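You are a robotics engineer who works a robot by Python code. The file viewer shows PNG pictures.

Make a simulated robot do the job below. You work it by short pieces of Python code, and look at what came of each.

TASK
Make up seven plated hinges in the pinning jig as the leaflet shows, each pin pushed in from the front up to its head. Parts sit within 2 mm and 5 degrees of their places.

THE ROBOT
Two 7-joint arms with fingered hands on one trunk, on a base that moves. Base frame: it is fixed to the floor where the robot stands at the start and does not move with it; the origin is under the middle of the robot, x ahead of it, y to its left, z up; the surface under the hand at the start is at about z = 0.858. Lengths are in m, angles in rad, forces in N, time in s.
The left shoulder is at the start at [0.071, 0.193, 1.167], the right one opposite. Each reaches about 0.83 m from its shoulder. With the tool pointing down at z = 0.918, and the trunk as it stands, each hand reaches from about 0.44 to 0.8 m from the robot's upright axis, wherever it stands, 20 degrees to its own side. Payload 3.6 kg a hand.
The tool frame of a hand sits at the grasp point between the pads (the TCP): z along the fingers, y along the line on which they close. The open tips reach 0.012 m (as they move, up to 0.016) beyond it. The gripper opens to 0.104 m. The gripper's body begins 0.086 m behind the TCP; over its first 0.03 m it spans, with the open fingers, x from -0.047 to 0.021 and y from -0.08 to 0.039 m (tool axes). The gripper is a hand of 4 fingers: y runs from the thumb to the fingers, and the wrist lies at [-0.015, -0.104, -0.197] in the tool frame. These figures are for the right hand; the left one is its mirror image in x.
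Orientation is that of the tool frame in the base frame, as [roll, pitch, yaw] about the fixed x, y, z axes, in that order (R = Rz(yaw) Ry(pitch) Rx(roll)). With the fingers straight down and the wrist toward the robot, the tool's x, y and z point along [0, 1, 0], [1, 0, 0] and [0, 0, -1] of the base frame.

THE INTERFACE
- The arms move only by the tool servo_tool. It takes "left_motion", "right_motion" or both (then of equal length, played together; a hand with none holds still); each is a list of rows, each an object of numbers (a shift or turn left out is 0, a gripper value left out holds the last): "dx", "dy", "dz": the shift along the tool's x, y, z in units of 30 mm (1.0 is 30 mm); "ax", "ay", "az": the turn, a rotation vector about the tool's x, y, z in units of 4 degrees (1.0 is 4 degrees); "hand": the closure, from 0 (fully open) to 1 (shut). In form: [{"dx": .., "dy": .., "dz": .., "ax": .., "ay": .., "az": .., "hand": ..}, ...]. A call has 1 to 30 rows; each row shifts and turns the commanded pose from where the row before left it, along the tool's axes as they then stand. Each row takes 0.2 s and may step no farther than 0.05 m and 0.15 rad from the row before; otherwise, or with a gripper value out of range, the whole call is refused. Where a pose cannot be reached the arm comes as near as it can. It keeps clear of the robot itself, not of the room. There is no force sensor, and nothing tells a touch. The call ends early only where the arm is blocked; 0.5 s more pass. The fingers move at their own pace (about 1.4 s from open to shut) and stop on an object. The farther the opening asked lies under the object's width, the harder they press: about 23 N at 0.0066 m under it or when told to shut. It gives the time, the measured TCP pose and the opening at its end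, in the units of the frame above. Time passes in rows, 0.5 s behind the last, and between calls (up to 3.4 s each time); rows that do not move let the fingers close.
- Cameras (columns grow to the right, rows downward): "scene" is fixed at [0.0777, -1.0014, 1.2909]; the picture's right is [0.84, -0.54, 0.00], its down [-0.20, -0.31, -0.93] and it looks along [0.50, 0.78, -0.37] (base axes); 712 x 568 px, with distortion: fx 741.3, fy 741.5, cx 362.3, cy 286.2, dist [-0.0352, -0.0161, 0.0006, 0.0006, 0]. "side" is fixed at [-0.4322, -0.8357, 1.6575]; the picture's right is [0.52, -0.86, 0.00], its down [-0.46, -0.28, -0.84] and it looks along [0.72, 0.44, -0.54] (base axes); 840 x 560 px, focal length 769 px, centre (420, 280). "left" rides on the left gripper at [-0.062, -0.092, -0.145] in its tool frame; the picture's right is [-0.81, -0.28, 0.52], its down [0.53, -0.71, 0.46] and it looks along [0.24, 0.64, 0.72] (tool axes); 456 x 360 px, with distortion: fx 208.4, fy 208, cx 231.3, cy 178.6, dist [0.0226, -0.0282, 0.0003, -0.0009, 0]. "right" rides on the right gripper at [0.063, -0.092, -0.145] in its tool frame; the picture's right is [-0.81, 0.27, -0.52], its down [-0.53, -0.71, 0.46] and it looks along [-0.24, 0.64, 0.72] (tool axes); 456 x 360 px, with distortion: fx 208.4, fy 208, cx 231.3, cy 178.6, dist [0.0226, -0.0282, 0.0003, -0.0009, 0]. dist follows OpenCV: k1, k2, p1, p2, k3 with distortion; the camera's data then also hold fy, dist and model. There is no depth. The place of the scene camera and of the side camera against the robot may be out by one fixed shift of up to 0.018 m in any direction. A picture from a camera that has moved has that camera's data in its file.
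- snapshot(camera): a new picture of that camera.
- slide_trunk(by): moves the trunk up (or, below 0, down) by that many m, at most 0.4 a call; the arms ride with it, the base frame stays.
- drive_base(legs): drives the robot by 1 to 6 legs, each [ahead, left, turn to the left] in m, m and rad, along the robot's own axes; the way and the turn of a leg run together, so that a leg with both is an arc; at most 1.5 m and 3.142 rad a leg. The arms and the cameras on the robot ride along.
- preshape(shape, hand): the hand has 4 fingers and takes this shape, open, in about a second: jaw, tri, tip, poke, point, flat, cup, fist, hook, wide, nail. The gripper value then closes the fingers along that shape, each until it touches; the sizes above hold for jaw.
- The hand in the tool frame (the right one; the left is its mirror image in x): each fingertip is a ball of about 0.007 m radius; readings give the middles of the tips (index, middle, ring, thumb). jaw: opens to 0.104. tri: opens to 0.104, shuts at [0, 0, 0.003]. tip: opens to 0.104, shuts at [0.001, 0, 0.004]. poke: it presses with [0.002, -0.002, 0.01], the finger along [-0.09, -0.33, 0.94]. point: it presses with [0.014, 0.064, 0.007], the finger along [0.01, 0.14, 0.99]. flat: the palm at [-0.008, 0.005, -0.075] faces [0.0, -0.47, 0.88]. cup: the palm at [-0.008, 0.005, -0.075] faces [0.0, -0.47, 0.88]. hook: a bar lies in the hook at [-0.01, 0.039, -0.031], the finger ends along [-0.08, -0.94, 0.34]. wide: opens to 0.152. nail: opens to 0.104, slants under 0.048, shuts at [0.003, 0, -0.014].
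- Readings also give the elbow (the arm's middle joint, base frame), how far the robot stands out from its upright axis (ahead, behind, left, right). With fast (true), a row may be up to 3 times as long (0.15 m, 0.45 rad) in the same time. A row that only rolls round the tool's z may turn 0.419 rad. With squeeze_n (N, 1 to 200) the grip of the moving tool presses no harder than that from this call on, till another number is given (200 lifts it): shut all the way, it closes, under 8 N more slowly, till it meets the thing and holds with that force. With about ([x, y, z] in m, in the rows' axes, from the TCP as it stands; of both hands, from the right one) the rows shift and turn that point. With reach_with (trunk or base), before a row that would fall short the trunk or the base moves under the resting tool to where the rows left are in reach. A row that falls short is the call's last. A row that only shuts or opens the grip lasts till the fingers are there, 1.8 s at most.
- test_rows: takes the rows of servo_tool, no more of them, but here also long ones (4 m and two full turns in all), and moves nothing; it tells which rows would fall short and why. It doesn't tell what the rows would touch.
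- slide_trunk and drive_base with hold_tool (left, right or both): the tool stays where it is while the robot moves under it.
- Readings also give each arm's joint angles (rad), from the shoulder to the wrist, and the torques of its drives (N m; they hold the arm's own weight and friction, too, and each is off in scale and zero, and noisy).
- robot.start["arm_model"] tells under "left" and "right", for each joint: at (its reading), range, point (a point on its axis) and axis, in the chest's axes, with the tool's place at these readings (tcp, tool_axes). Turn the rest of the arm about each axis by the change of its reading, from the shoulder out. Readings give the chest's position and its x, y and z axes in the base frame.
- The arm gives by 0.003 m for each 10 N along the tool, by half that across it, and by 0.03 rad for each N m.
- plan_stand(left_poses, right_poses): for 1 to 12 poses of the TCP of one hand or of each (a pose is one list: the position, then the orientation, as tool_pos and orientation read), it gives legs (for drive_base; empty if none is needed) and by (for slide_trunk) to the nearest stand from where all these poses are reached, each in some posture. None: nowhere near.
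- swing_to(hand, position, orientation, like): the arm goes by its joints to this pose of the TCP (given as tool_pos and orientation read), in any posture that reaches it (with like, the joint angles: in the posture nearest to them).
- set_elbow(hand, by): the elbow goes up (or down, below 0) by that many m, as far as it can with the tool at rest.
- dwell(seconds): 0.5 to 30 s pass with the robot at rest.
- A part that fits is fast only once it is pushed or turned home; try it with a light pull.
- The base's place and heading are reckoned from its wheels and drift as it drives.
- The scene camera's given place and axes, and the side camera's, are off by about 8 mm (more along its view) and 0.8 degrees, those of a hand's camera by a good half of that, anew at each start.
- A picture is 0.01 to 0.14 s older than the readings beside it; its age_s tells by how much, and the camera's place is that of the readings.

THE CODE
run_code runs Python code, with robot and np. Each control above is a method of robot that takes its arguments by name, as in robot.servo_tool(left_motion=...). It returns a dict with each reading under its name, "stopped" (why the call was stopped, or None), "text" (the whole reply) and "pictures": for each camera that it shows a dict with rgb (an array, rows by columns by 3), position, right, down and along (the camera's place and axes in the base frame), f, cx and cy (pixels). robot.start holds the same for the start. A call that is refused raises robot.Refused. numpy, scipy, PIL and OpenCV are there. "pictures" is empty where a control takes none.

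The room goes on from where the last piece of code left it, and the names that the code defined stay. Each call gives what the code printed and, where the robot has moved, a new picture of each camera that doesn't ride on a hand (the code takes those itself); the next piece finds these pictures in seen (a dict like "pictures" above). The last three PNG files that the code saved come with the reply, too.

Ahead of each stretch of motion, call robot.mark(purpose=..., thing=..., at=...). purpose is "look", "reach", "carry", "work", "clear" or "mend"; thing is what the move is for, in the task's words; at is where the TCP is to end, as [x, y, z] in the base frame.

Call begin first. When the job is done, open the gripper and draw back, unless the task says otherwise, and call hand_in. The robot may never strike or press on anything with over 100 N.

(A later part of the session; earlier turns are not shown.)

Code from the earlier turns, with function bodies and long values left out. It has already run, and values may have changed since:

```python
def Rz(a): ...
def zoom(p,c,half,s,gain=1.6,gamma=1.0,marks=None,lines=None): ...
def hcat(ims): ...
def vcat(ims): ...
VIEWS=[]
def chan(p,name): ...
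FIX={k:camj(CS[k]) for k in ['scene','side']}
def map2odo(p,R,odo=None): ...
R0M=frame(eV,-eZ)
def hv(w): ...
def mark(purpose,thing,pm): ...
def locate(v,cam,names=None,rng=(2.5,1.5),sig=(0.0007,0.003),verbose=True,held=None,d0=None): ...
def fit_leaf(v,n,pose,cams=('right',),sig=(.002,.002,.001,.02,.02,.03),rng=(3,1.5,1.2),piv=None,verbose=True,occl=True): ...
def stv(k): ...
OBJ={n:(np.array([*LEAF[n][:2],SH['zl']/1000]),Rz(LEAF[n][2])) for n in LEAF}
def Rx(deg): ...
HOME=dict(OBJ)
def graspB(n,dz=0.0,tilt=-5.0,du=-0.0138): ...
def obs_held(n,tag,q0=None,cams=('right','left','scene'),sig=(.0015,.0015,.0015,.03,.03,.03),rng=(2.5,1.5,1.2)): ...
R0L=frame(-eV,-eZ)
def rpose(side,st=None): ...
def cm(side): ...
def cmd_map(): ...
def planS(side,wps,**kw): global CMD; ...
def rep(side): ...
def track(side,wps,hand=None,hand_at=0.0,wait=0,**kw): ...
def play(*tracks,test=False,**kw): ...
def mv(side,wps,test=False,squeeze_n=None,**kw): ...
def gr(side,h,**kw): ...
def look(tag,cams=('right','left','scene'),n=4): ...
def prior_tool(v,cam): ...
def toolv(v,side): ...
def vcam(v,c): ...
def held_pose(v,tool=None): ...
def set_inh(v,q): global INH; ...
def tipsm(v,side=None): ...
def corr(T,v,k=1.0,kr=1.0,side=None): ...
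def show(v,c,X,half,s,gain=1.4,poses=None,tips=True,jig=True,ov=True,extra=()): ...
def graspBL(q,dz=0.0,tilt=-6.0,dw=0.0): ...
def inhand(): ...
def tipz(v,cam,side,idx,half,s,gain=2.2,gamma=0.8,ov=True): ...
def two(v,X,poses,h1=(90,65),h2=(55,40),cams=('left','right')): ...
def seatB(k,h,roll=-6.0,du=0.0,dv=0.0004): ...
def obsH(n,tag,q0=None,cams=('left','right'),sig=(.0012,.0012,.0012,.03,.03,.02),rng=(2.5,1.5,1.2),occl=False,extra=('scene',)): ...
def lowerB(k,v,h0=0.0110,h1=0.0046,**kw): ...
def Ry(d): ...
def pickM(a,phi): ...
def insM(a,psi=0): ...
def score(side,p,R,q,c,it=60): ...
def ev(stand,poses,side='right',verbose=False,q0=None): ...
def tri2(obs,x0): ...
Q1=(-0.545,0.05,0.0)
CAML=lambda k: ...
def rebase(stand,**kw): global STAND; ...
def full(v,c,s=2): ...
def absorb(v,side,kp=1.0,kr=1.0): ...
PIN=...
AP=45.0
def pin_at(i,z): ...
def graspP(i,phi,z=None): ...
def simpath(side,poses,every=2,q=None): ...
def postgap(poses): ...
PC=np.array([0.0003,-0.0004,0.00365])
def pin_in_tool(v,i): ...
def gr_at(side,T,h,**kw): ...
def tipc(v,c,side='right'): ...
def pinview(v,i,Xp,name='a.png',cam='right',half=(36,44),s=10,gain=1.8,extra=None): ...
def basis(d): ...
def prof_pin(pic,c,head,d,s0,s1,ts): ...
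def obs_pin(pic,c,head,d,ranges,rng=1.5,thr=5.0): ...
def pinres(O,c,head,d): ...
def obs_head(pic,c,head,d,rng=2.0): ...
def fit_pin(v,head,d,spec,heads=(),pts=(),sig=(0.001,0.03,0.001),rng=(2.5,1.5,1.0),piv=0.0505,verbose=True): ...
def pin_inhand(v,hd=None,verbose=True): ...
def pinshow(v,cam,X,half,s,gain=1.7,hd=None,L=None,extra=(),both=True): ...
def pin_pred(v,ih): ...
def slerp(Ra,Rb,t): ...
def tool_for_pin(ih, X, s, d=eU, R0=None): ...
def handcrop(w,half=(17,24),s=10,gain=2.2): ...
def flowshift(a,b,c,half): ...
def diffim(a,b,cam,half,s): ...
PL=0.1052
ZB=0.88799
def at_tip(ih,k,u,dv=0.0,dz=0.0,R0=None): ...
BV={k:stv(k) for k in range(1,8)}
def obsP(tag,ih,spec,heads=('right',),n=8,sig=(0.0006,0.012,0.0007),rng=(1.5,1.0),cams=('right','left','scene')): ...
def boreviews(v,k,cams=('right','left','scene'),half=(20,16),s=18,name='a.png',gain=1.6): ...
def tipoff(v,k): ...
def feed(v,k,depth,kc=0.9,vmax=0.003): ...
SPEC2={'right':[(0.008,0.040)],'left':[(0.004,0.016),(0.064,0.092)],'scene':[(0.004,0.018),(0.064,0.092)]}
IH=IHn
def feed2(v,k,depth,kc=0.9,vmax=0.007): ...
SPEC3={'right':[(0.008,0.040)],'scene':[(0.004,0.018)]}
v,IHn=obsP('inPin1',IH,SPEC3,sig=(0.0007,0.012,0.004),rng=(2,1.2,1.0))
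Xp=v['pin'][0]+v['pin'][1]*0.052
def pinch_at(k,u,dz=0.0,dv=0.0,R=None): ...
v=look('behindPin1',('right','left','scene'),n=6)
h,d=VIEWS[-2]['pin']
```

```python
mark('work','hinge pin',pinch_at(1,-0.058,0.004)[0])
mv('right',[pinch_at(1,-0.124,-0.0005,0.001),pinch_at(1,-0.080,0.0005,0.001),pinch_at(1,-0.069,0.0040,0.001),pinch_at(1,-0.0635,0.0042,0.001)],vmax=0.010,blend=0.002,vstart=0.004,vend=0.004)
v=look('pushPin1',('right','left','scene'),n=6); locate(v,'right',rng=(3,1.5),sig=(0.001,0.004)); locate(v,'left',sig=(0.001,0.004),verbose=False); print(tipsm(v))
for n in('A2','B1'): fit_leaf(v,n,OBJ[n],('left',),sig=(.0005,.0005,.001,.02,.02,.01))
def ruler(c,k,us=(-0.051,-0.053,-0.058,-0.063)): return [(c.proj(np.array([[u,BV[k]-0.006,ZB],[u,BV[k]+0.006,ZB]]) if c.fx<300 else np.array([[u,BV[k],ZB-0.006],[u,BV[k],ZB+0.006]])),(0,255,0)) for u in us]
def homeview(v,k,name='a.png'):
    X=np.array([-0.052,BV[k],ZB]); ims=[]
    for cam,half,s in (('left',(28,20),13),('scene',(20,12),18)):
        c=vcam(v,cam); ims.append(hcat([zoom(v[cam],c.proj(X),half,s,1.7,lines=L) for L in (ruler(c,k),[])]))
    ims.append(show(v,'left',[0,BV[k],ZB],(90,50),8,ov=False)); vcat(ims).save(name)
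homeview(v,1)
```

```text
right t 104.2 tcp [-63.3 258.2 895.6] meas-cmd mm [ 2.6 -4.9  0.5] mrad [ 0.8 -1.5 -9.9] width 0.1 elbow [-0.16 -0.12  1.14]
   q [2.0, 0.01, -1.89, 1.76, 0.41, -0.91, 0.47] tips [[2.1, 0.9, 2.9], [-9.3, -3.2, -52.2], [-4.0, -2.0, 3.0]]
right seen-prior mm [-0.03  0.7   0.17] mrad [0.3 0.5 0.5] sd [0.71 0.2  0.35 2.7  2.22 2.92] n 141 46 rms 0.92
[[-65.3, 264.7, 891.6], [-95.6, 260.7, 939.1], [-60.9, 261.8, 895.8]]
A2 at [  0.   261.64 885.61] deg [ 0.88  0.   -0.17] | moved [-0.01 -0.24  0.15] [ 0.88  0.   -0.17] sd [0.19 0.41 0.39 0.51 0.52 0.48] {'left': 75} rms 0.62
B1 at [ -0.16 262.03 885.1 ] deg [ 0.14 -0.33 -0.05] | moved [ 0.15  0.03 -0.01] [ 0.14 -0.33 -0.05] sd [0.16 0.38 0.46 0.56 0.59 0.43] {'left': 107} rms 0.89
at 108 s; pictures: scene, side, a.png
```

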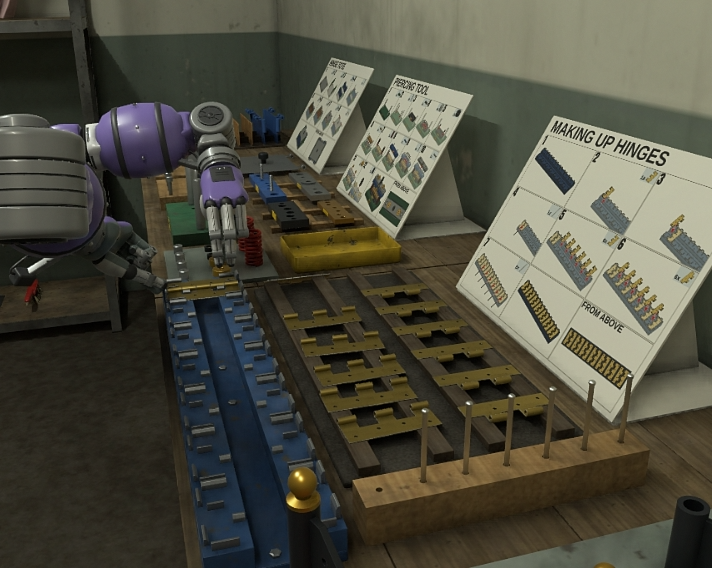

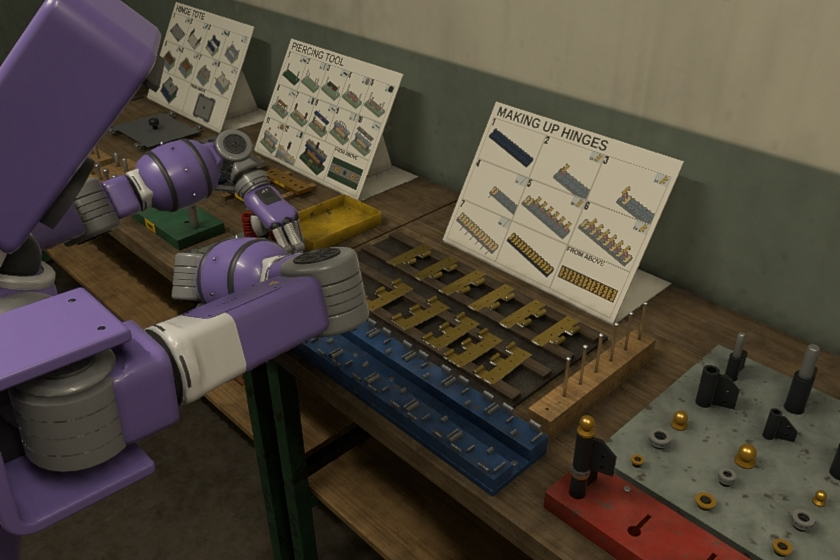

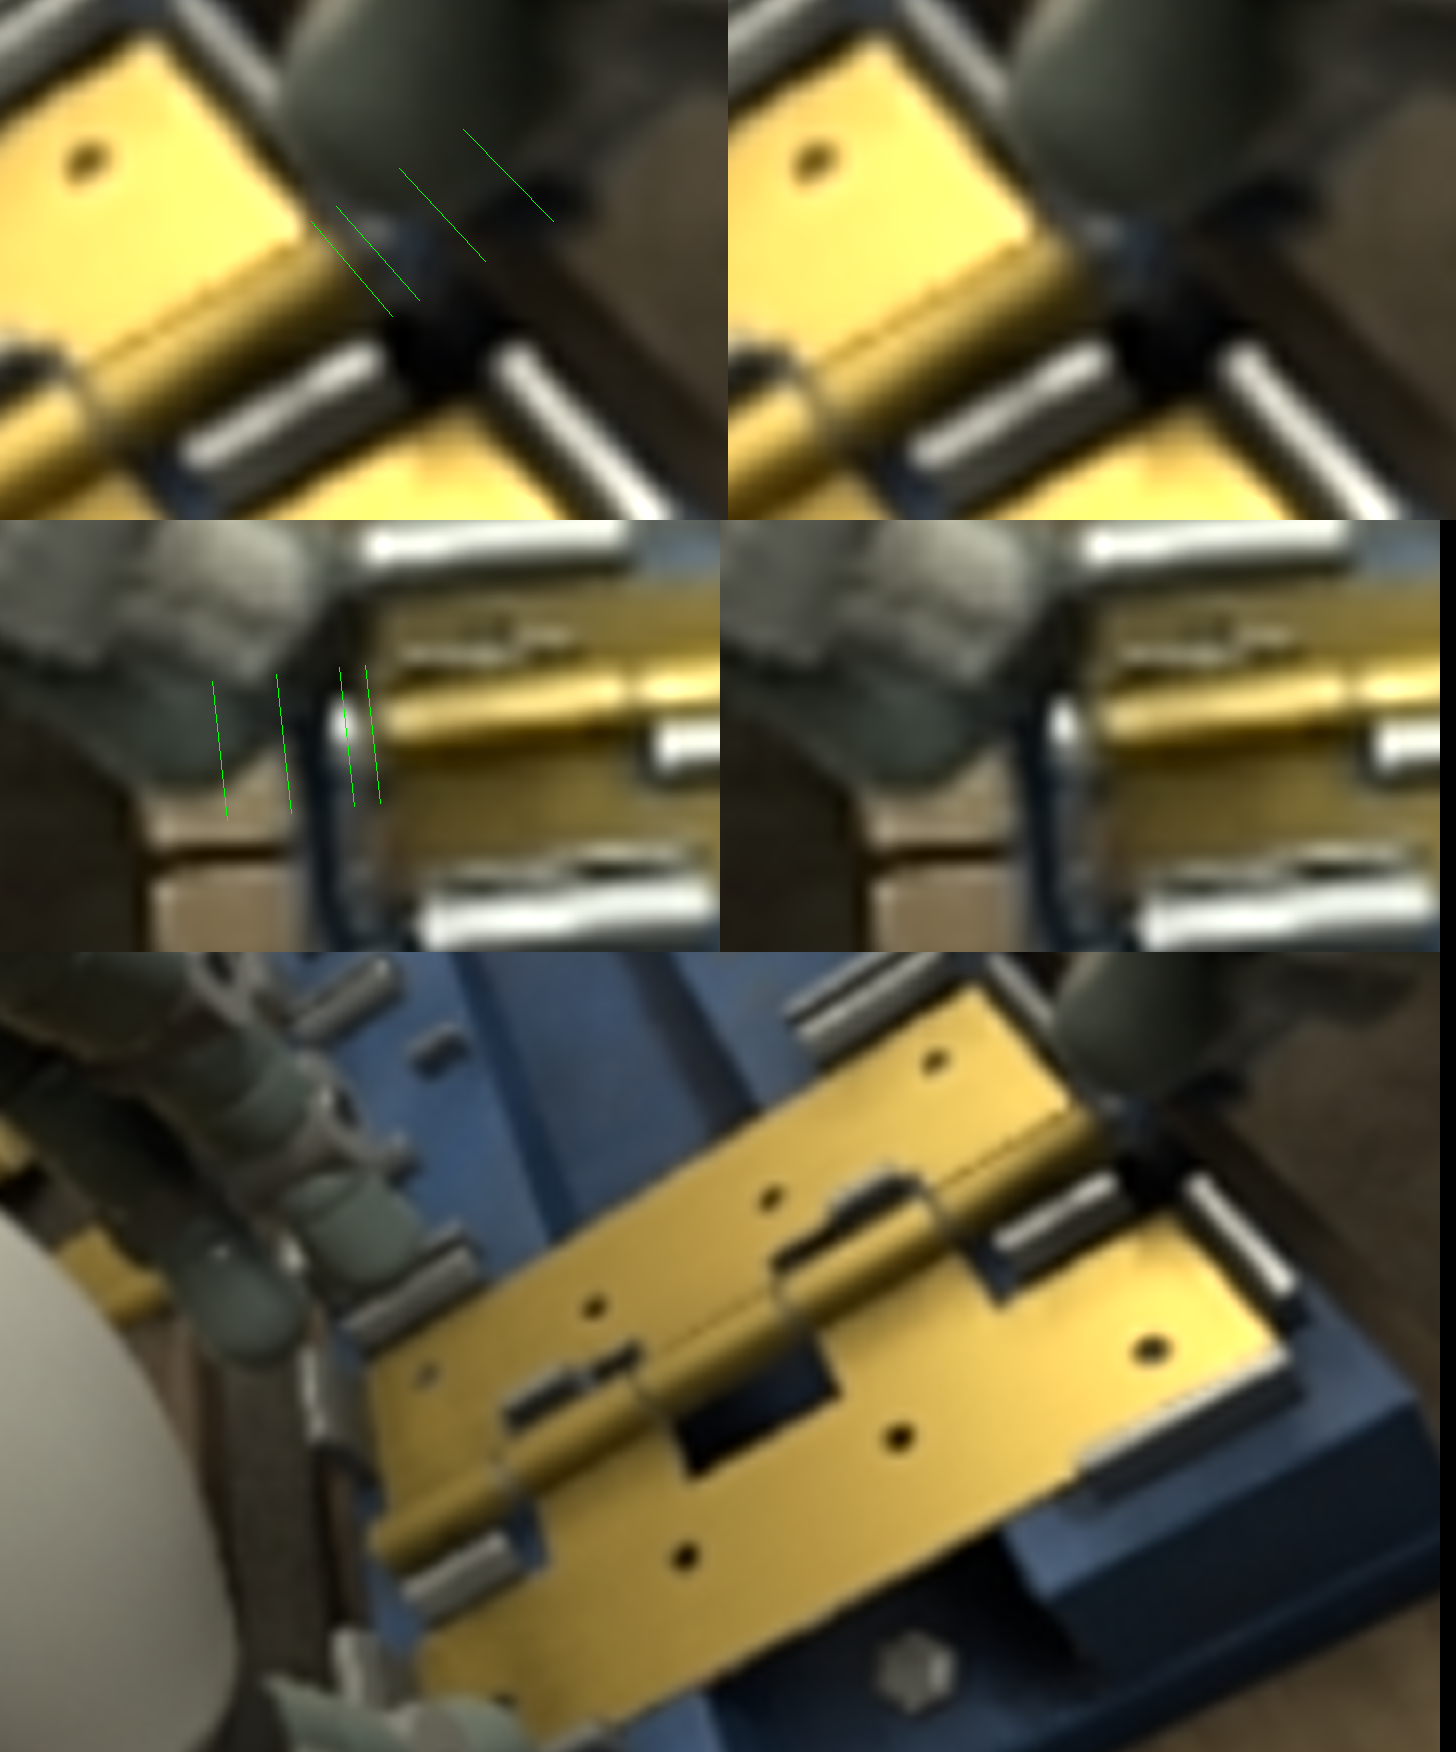

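```python
v=look('pushPin1b',('right','left','scene','side'),n=8); locate(v,'right',rng=(3,1.5),sig=(0.001,0.004)); locate(v,'left',sig=(0.001,0.004),verbose=False)
X=np.array([-0.055,BV[1],ZB]); c=vcam(v,'right'); t=np.linspace(0,2*np.pi,40)
ex=[(c.proj(np.c_[np.full(40,-0.051),BV[1]+r*np.cos(t),ZB+r*np.sin(t)]),(0,255,0)) for r in (0.0028,0.0041)]
hcat([zoom(v['right'],c.proj(X),(36,36),10,2.6,0.8,lines=L) for L in (ex+tipc(v,c),[])]).save('a.png')
c=vcam(v,'left'); hcat([zoom(v['left'],c.proj(X),(22,18),16,3.0,0.7,lines=L) for L in (ruler(c,1),[])]).save('b.png')
hcat([zoom(v['left'],c.proj(np.array([0.051,BV[1],ZB])),(16,16),20,2.0,0.8),zoom(v['scene'],FIX['scene'].proj(np.array([0.051,BV[1],ZB])),(16,16),20,1.5,0.8,lines=ruler(FIX['scene'],1,(0.051,0.053)))]).save('c.png')
```

```text
right seen-prior mm [-0.23  0.68  0.23] mrad [0.5 0.8 0.8] sd [0.7  0.2  0.35 2.61 2.2  2.9 ] n 147 49 rms 0.93
at 108 s; pictures: a.png, b.png, c.png
```

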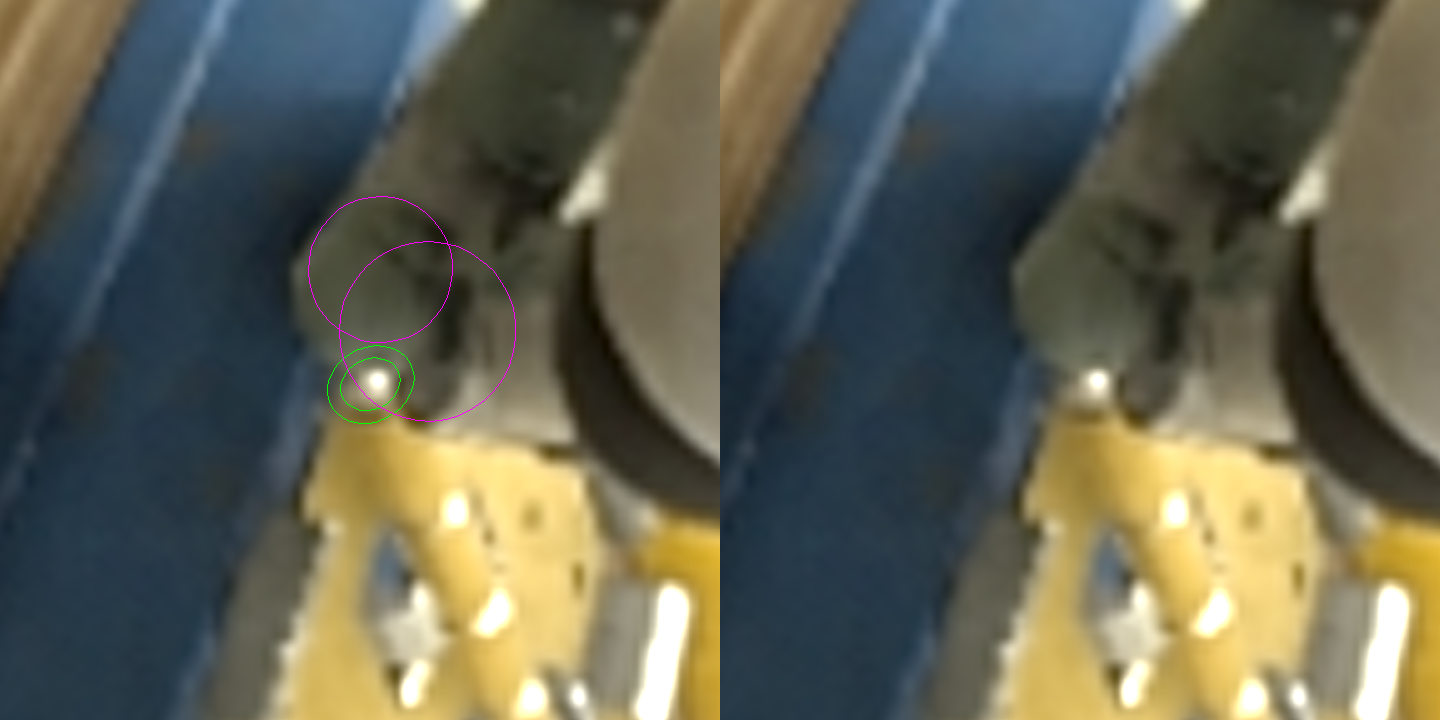

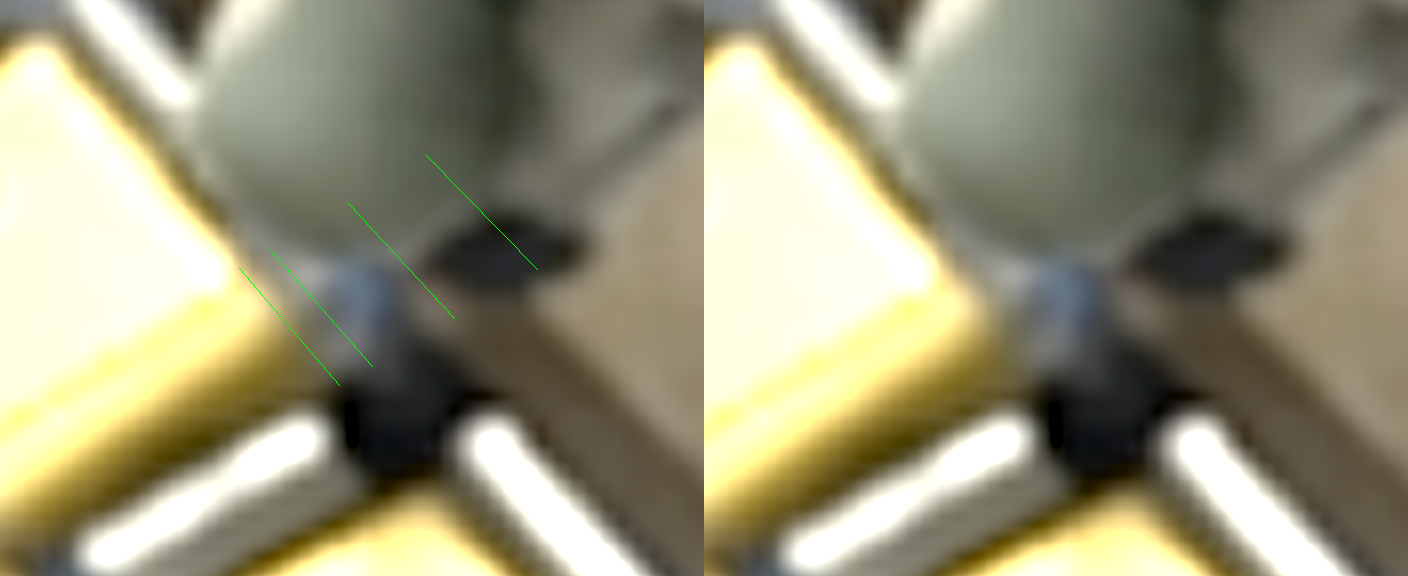

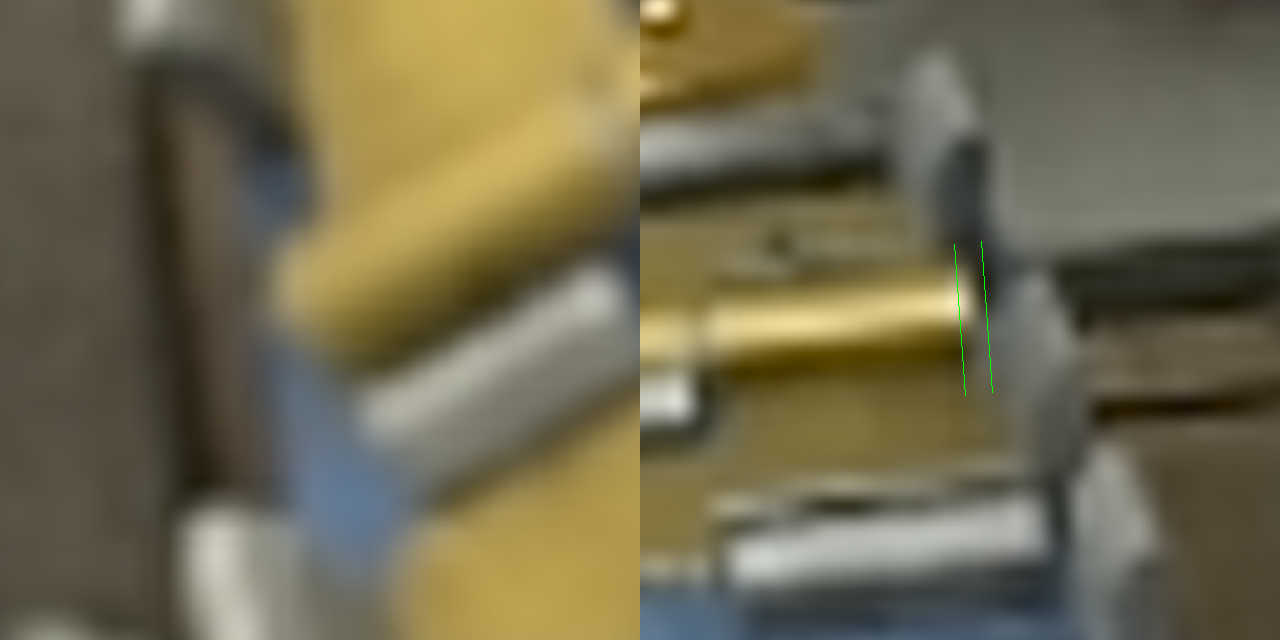

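```python
absorb(v,'right',0.8,0.5)
IDX=np.array([0.0008,0.0138,0.0042])
def idx_at(k,u,dz=0.0,dv=0.0,yaw=-15.0,psi=0.0):
    R=Rz(np.radians(yaw))@insM(AP,psi); return np.array([u,BV[k]+dv,ZB+dz])-R@IDX,R
p0,R0=cm('right')
mv('right',[(p0+[-0.008,0,0.001],R0),idx_at(1,-0.074,0.003),idx_at(1,-0.066,0.003)],hand=hv(0.015),hand_at=0.3,vmax=0.012,wmax=0.07,blend=0.002)
v=look('idxPin1',('right','left','scene'),n=6); locate(v,'right',rng=(3,1.5),sig=(0.001,0.004)); locate(v,'left',sig=(0.001,0.004),verbose=False); print(tipsm(v))
homeview(v,1)
c=vcam(v,'right'); ex=[(c.proj(np.c_[np.full(40,-0.051),BV[1]+r*np.cos(t),ZB+r*np.sin(t)]),(0,255,0)) for r in (0.0028,0.0041)]
hcat([zoom(v['right'],c.proj(X),(36,36),10,2.2,0.8,lines=L) for L in (ex+tipc(v,c),[])]).save('b.png')
```

```text
right t 110.2 tcp [-69.7 242.4 895.1] meas-cmd mm [ 2.2 -6.6  0.5] mrad [  2.1   1.2 -11.8] width 13.6 elbow [-0.17 -0.1   1.1 ]
   q [1.89, -0.04, -1.8, 1.78, 0.35, -1.25, 0.55] tips [[-0.2, 14.5, 3.7], [-9.8, -2.9, -46.4], [0.2, -15.9, 3.0]]
right seen-prior mm [ 0.78 -0.61  0.29] mrad [2.5 2.4 1.5] sd [0.71 0.2  0.3  2.27 2.29 2.69] n 256 17 rms 0.83
[[-64.7, 261.7, 892.4], [-96.8, 252.1, 934.6], [-73.3, 232.5, 892.5]]
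at 110 s; pictures: scene, side, a.png, b.png
```

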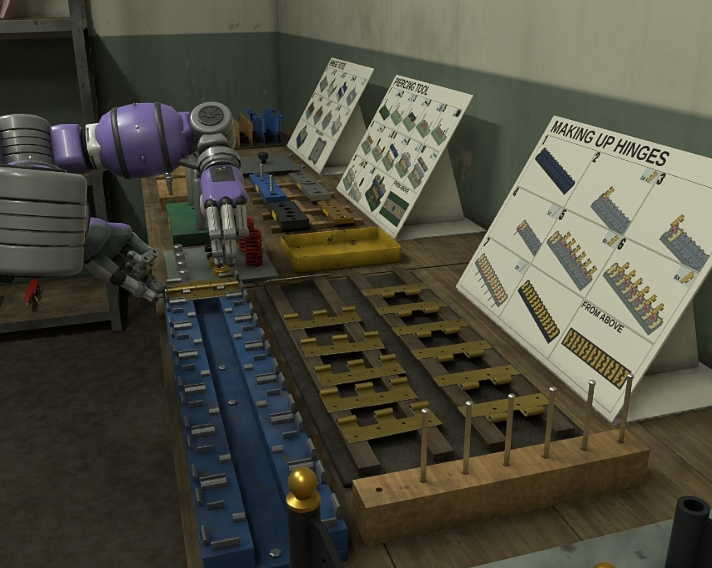

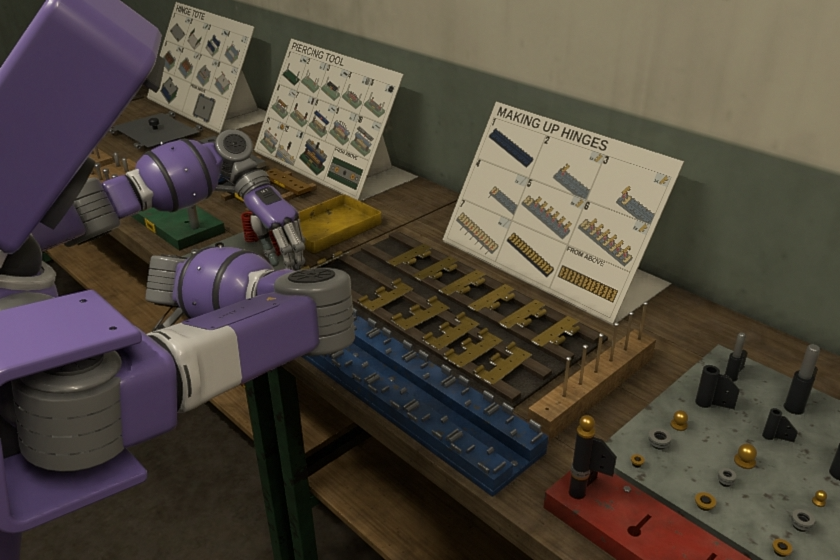

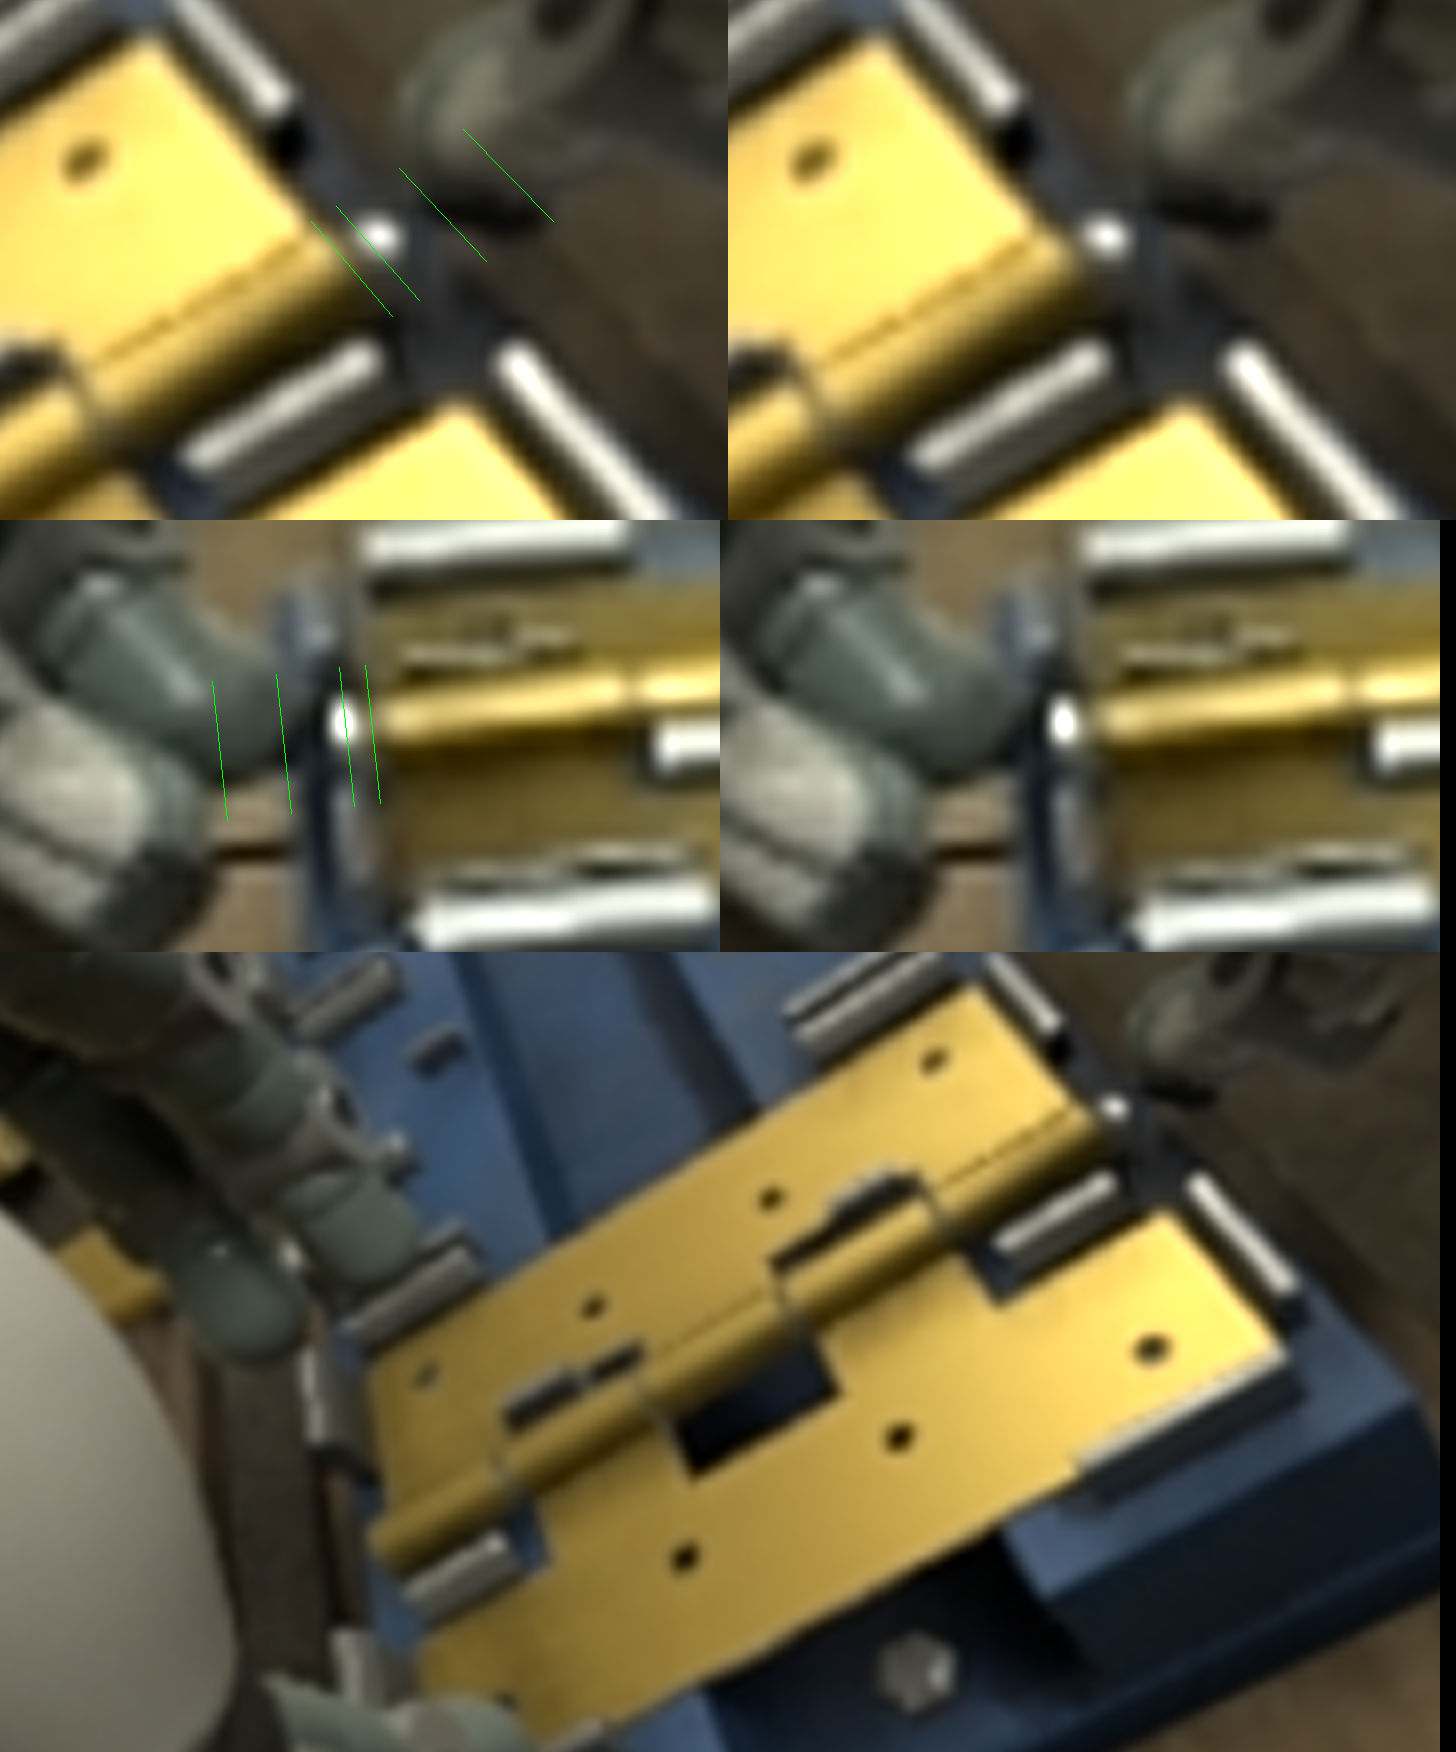

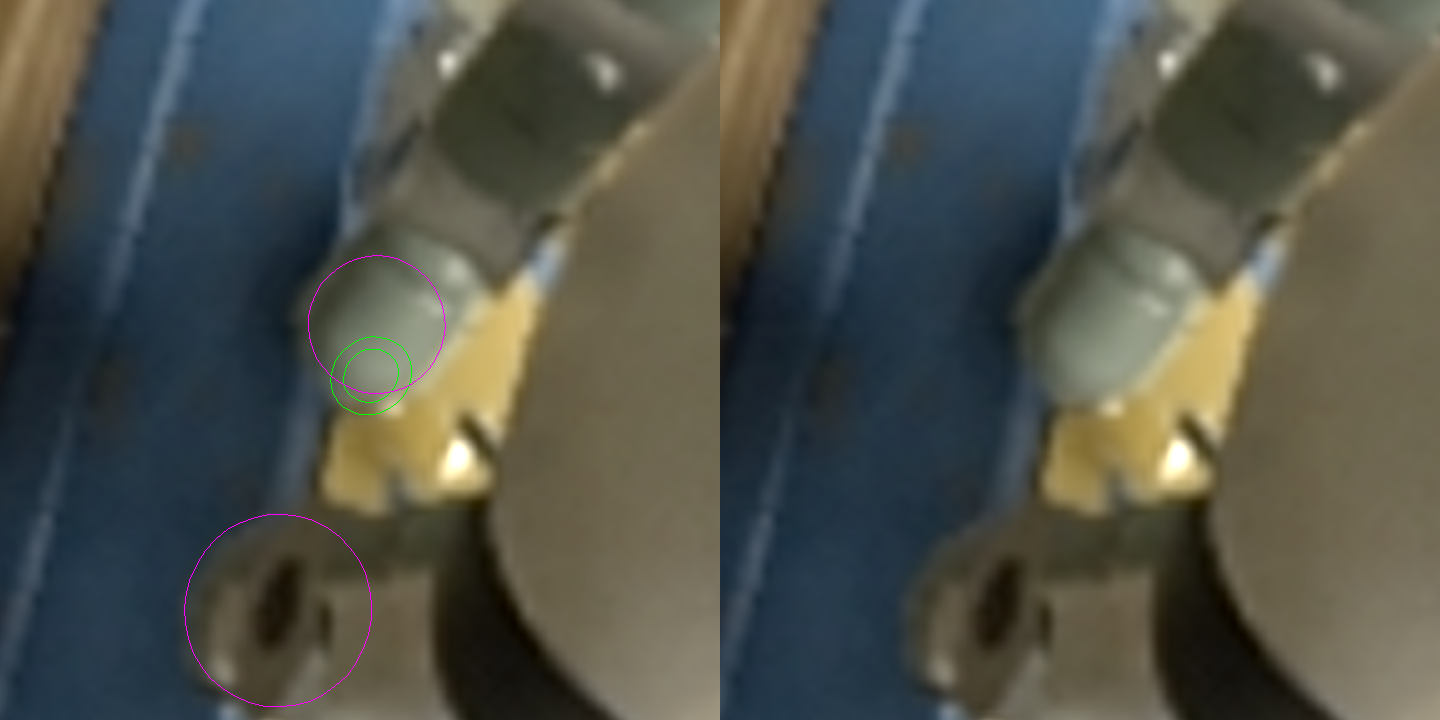

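```python
def headspot(v,k,cam='left'):
    c=vcam(v,cam); q=c.proj(np.array([-0.0535,BV[k],ZB+0.0015])); I=chan(v[cam],'I')-np.abs(chan(v[cam],'B'))*1.5
    x,y=int(round(q[0])),int(round(q[1])); w=I[y-4:y+5,x-4:x+5]; w=np.maximum(w-0.6*w.max(),0); yy,xx=np.mgrid[y-4:y+5,x-4:x+5]
    m=np.array([(w*xx).sum(),(w*yy).sum()])/w.sum(); us=np.linspace(-0.062,-0.048,141); e=c.proj(np.array([-0.052,BV[k],ZB]))-c.proj(np.array([-0.054,BV[k],ZB]))
    P=c.proj(np.c_[us,np.full(141,BV[k]),np.full(141,ZB+0.0015)]); return round(1000*us[np.argmin(np.abs((P-m)@e))],2),round(float(I[y-4:y+5,x-4:x+5].max()))
print('before',headspot(v,1),headspot(v,1,'scene'))
mv('right',[idx_at(1,-0.0605,0.003,0.001)],vmax=0.003,vstart=0.003,vend=0.002)
v=look('homePin1',('right','left','scene'),n=6); locate(v,'right',rng=(3,1.5),sig=(0.001,0.004)); locate(v,'left',sig=(0.001,0.004),verbose=False); print(tipsm(v))
print('after',headspot(v,1),headspot(v,1,'scene'))
for n in('A2','B1'): fit_leaf(v,n,OBJ[n],('left',),sig=(.0005,.0005,.001,.02,.02,.01))
homeview(v,1)
hcat([zoom(v['left'],vcam(v,'left').proj(np.array([0.051,BV[1],ZB])),(16,16),20,2.0,0.8),zoom(v['scene'],FIX['scene'].proj(np.array([0.051,BV[1],ZB])),(16,16),20,1.5,0.8,lines=ruler(FIX['scene'],1,(0.051,0.053)))]).save('c.png')
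```

```text
before (np.float64(-53.7), 142) (np.float64(-53.3), 169)
right t 111.0 tcp [-65.2 245.8 895.9] meas-cmd mm [ 1.2 -4.2  1.3] mrad [ -0.1   1.8 -12.1] width 13.6 elbow [-0.17 -0.1   1.09]
   q [1.83, -0.03, -1.75, 1.76, 0.33, -1.25, 0.48] tips [[0.0, 12.0, 3.2], [-9.8, -2.9, -46.4], [0.2, -15.9, 3.0]]
right seen-prior mm [0.03 0.69 0.28] mrad [2.2 1.3 1.4] sd [0.71 0.18 0.3  2.39 2.09 2.92] n 256 14 rms 0.85
[[-61.1, 261.7, 892.6], [-92.1, 254.5, 934.6], [-68.5, 234.8, 892.5]]
after (np.float64(-53.0), 106) (np.float64(-51.9), 112)
A2 at [  0.14 261.68 885.57] deg [ 0.73 -0.   -0.07] | moved [ 0.16 -0.2   0.16] [ 0.73 -0.   -0.07] sd [0.19 0.41 0.39 0.52 0.52 0.48] {'left': 72} rms 0.60
B1 at [ -0.25 262.   885.18] deg [-0.08 -0.24 -0.03] | moved [ 0.06 -0.   -0.  ] [-0.08 -0.24 -0.03] sd [0.16 0.38 0.46 0.56 0.59 0.43] {'left': 107} rms 0.75
at 111 s; pictures: scene, side, a.png, c.png
```

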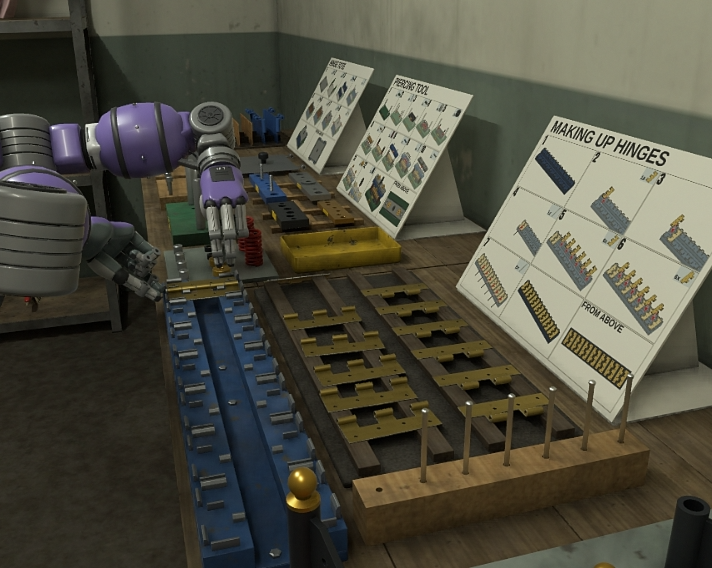

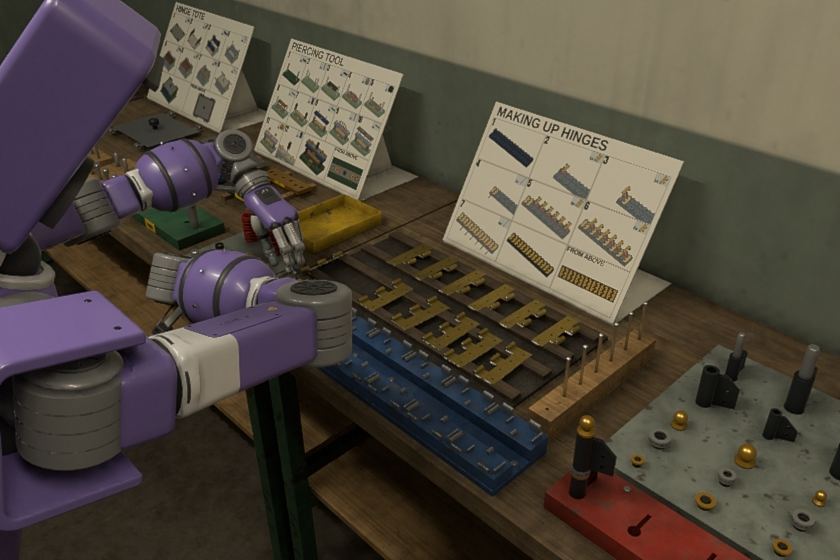

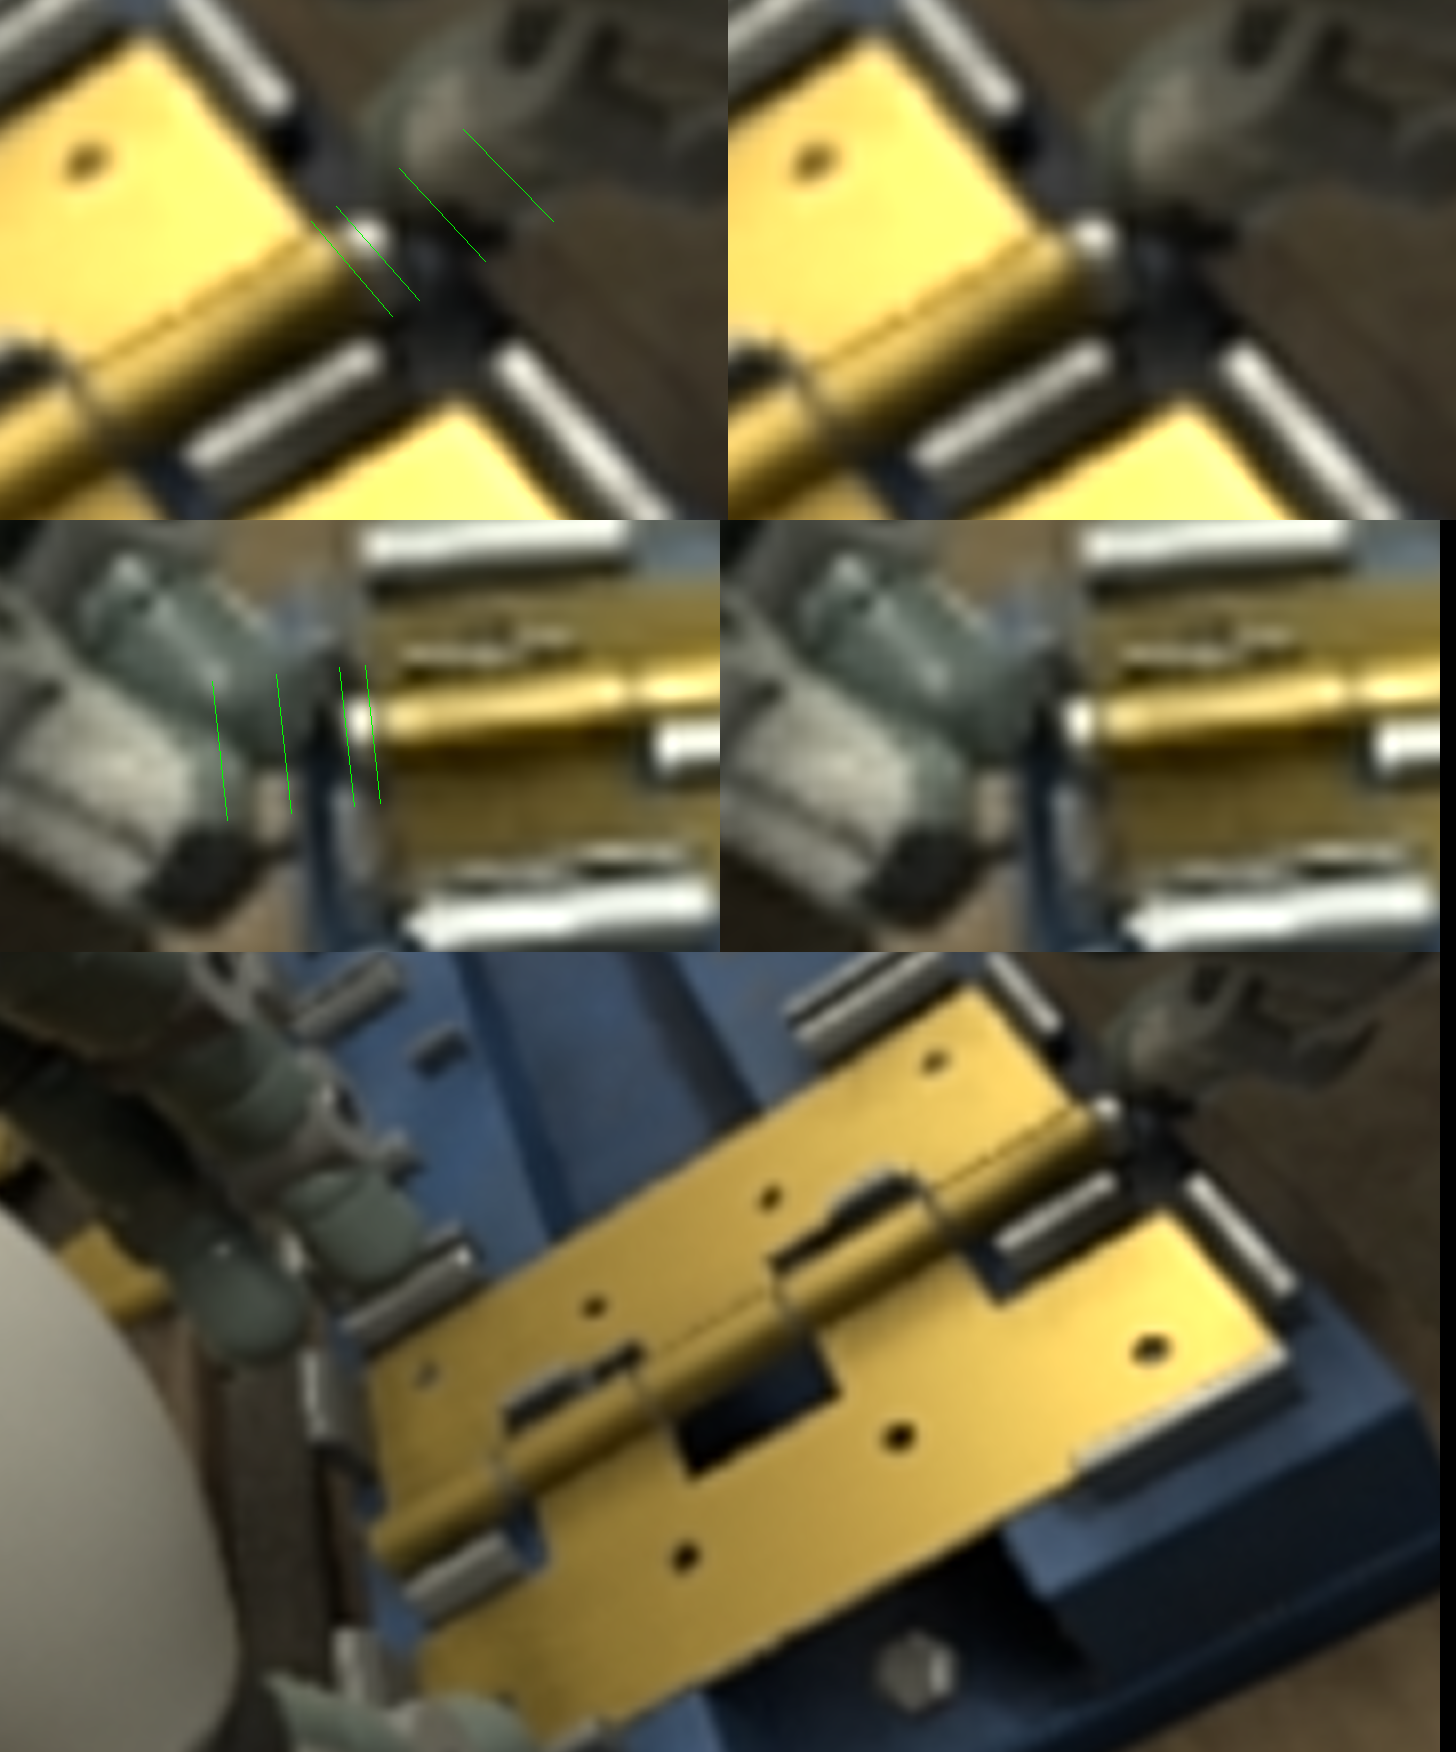

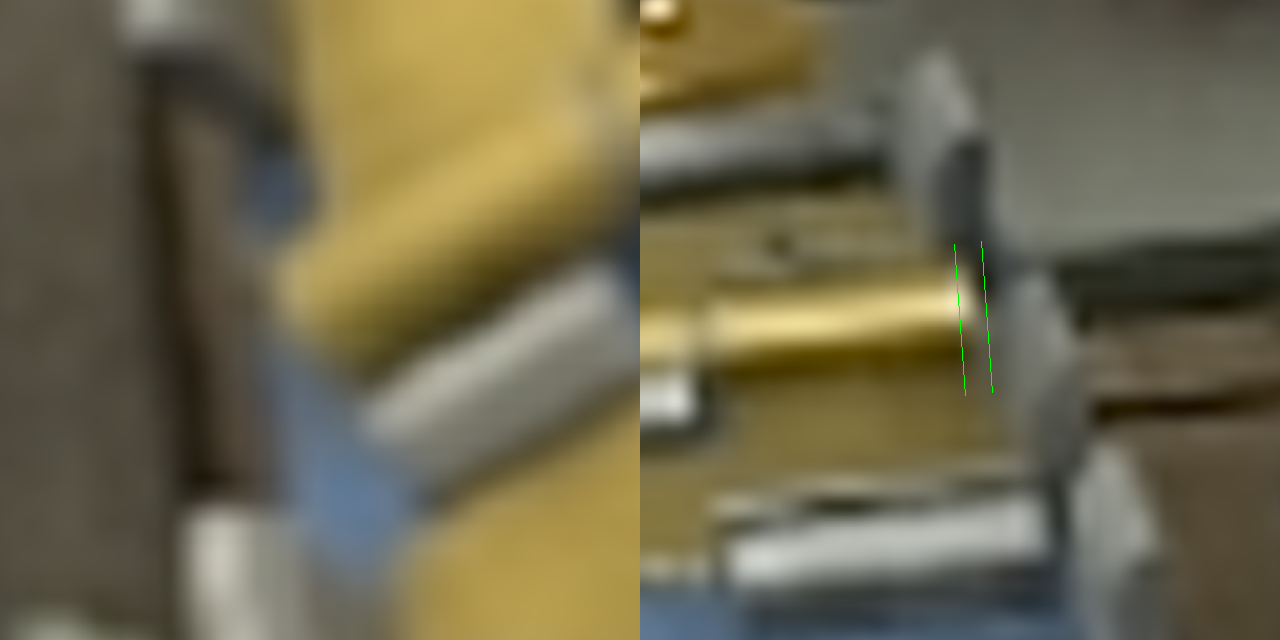

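```python
PIN.pop(1); PINNED={1:1}
v=look('A1look',('left','scene','side'),n=8); locate(v,'left',sig=(0.001,0.004))
cl=vcam(v,'left'); print(HOME['A1'])
Xa=np.array([0.163,0.318,0.868])
zoom(v['left'],cl.proj(Xa),(70,50),9,1.5).save('a.png'); print(cl.proj(Xa))
hcat([zoom(v['scene'],FIX['scene'].proj(Xa),(50,30),8,1.6),zoom(v['side'],FIX['side'].proj(Xa),(40,30),8,1.6)]).save('b.png')
RA=Rx(6)@R0M
for st_ in (Q1,(-0.45,0.05,0.2),(-0.40,0.0,0.0),(-0.42,0.05,0.0)):
    print(st_,[ev(st_,[([0.15,vv,0.874],RA)]) for vv in (0.31,0.135,-0.03,-0.146)],[ev(st_,[([0,stv(k)-0.017,0.89],RA)]) for k in (2,3,4,5,6,7)])
qL0=np.array([1.6,0.38,-1.21,1.52,1.92,-1.35,-1.12])
for st_ in ((-0.385,-0.10,-0.52),(-0.385,0.0,-0.52),(-0.385,-0.05,-0.35),(-0.40,-0.1,-0.2),(-0.40,-0.15,0.0),(-0.42,0.05,0.0)):
    print(st_,[ev(st_,[([0.281,vv,0.874],Rx(-6)@R0L)],'left',q0=qL0) for vv in (0.204,0.06,-0.157)],[ev(st_,[([0,stv(k)+0.017,0.89],Rx(-12)@R0L)],'left',q0=qL0) for k in (2,3,4,5,6,7)])
```

```text
left seen-prior mm [-0.71 -0.07 -0.06] mrad [ 0.3 -1.2 -1.4] sd [0.14 0.22 0.3  1.55 0.98 0.85] n 399 288 rms 0.75
(array([0.15328566, 0.29796334, 0.86914393]), array([[ 0.99991956,  0.01268355,  0.        ],
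       [-0.01268355,  0.99991956, -0.        ],
       [-0.        ,  0.        ,  1.        ]]))
[157.20062172 336.79075478]
(-0.545, 0.05, 0.0) [-1.41, -0.64, -0.43, -0.53] [0.59, 0.81, 0.76, 0.67, 0.57, 0.42]
(-0.45, 0.05, 0.2) [-0.16, 0.79, 0.74, 0.61] [0.63, 0.52, 0.5, 0.55, 0.64, 0.47]
(-0.4, 0.0, 0.0) [-0.79, 0.5, 0.79, 0.69] [0.65, 0.55, 0.46, 0.45, 0.53, 0.69]
(-0.42, 0.05, 0.0) [-0.33, 0.58, 0.73, 0.6] [0.69, 0.57, 0.52, 0.56, 0.69, 0.64]
(-0.385, -0.1, -0.52) [-0.12, 0.63, 0.77] [0.31, 0.38, 0.2, 0.1, 0.1, 0.2]
(-0.385, 0.0, -0.52) [0.51, 0.76, 0.6] [0.35, 0.18, 0.09, 0.11, 0.23, 0.43]
(-0.385, -0.05, -0.35) [-0.04, 0.56, 0.44] [0.4, 0.3, 0.19, 0.18, 0.26, 0.44]
(-0.4, -0.1, -0.2) [-0.44, -0.06, -0.05] [0.33, 0.48, 0.36, 0.32, 0.36, 0.5]
(-0.4, -0.15, 0.0) [-0.85, -0.43, -0.35] [0.57, 0.69, 0.54, 0.46, 0.48, 0.57]
(-0.42, 0.05, 0.0) [-0.52, -0.51, -1.11] [0.59, 0.54, 0.58, 0.7, 0.56, 0.28]
at 111 s; pictures: a.png, b.png
```

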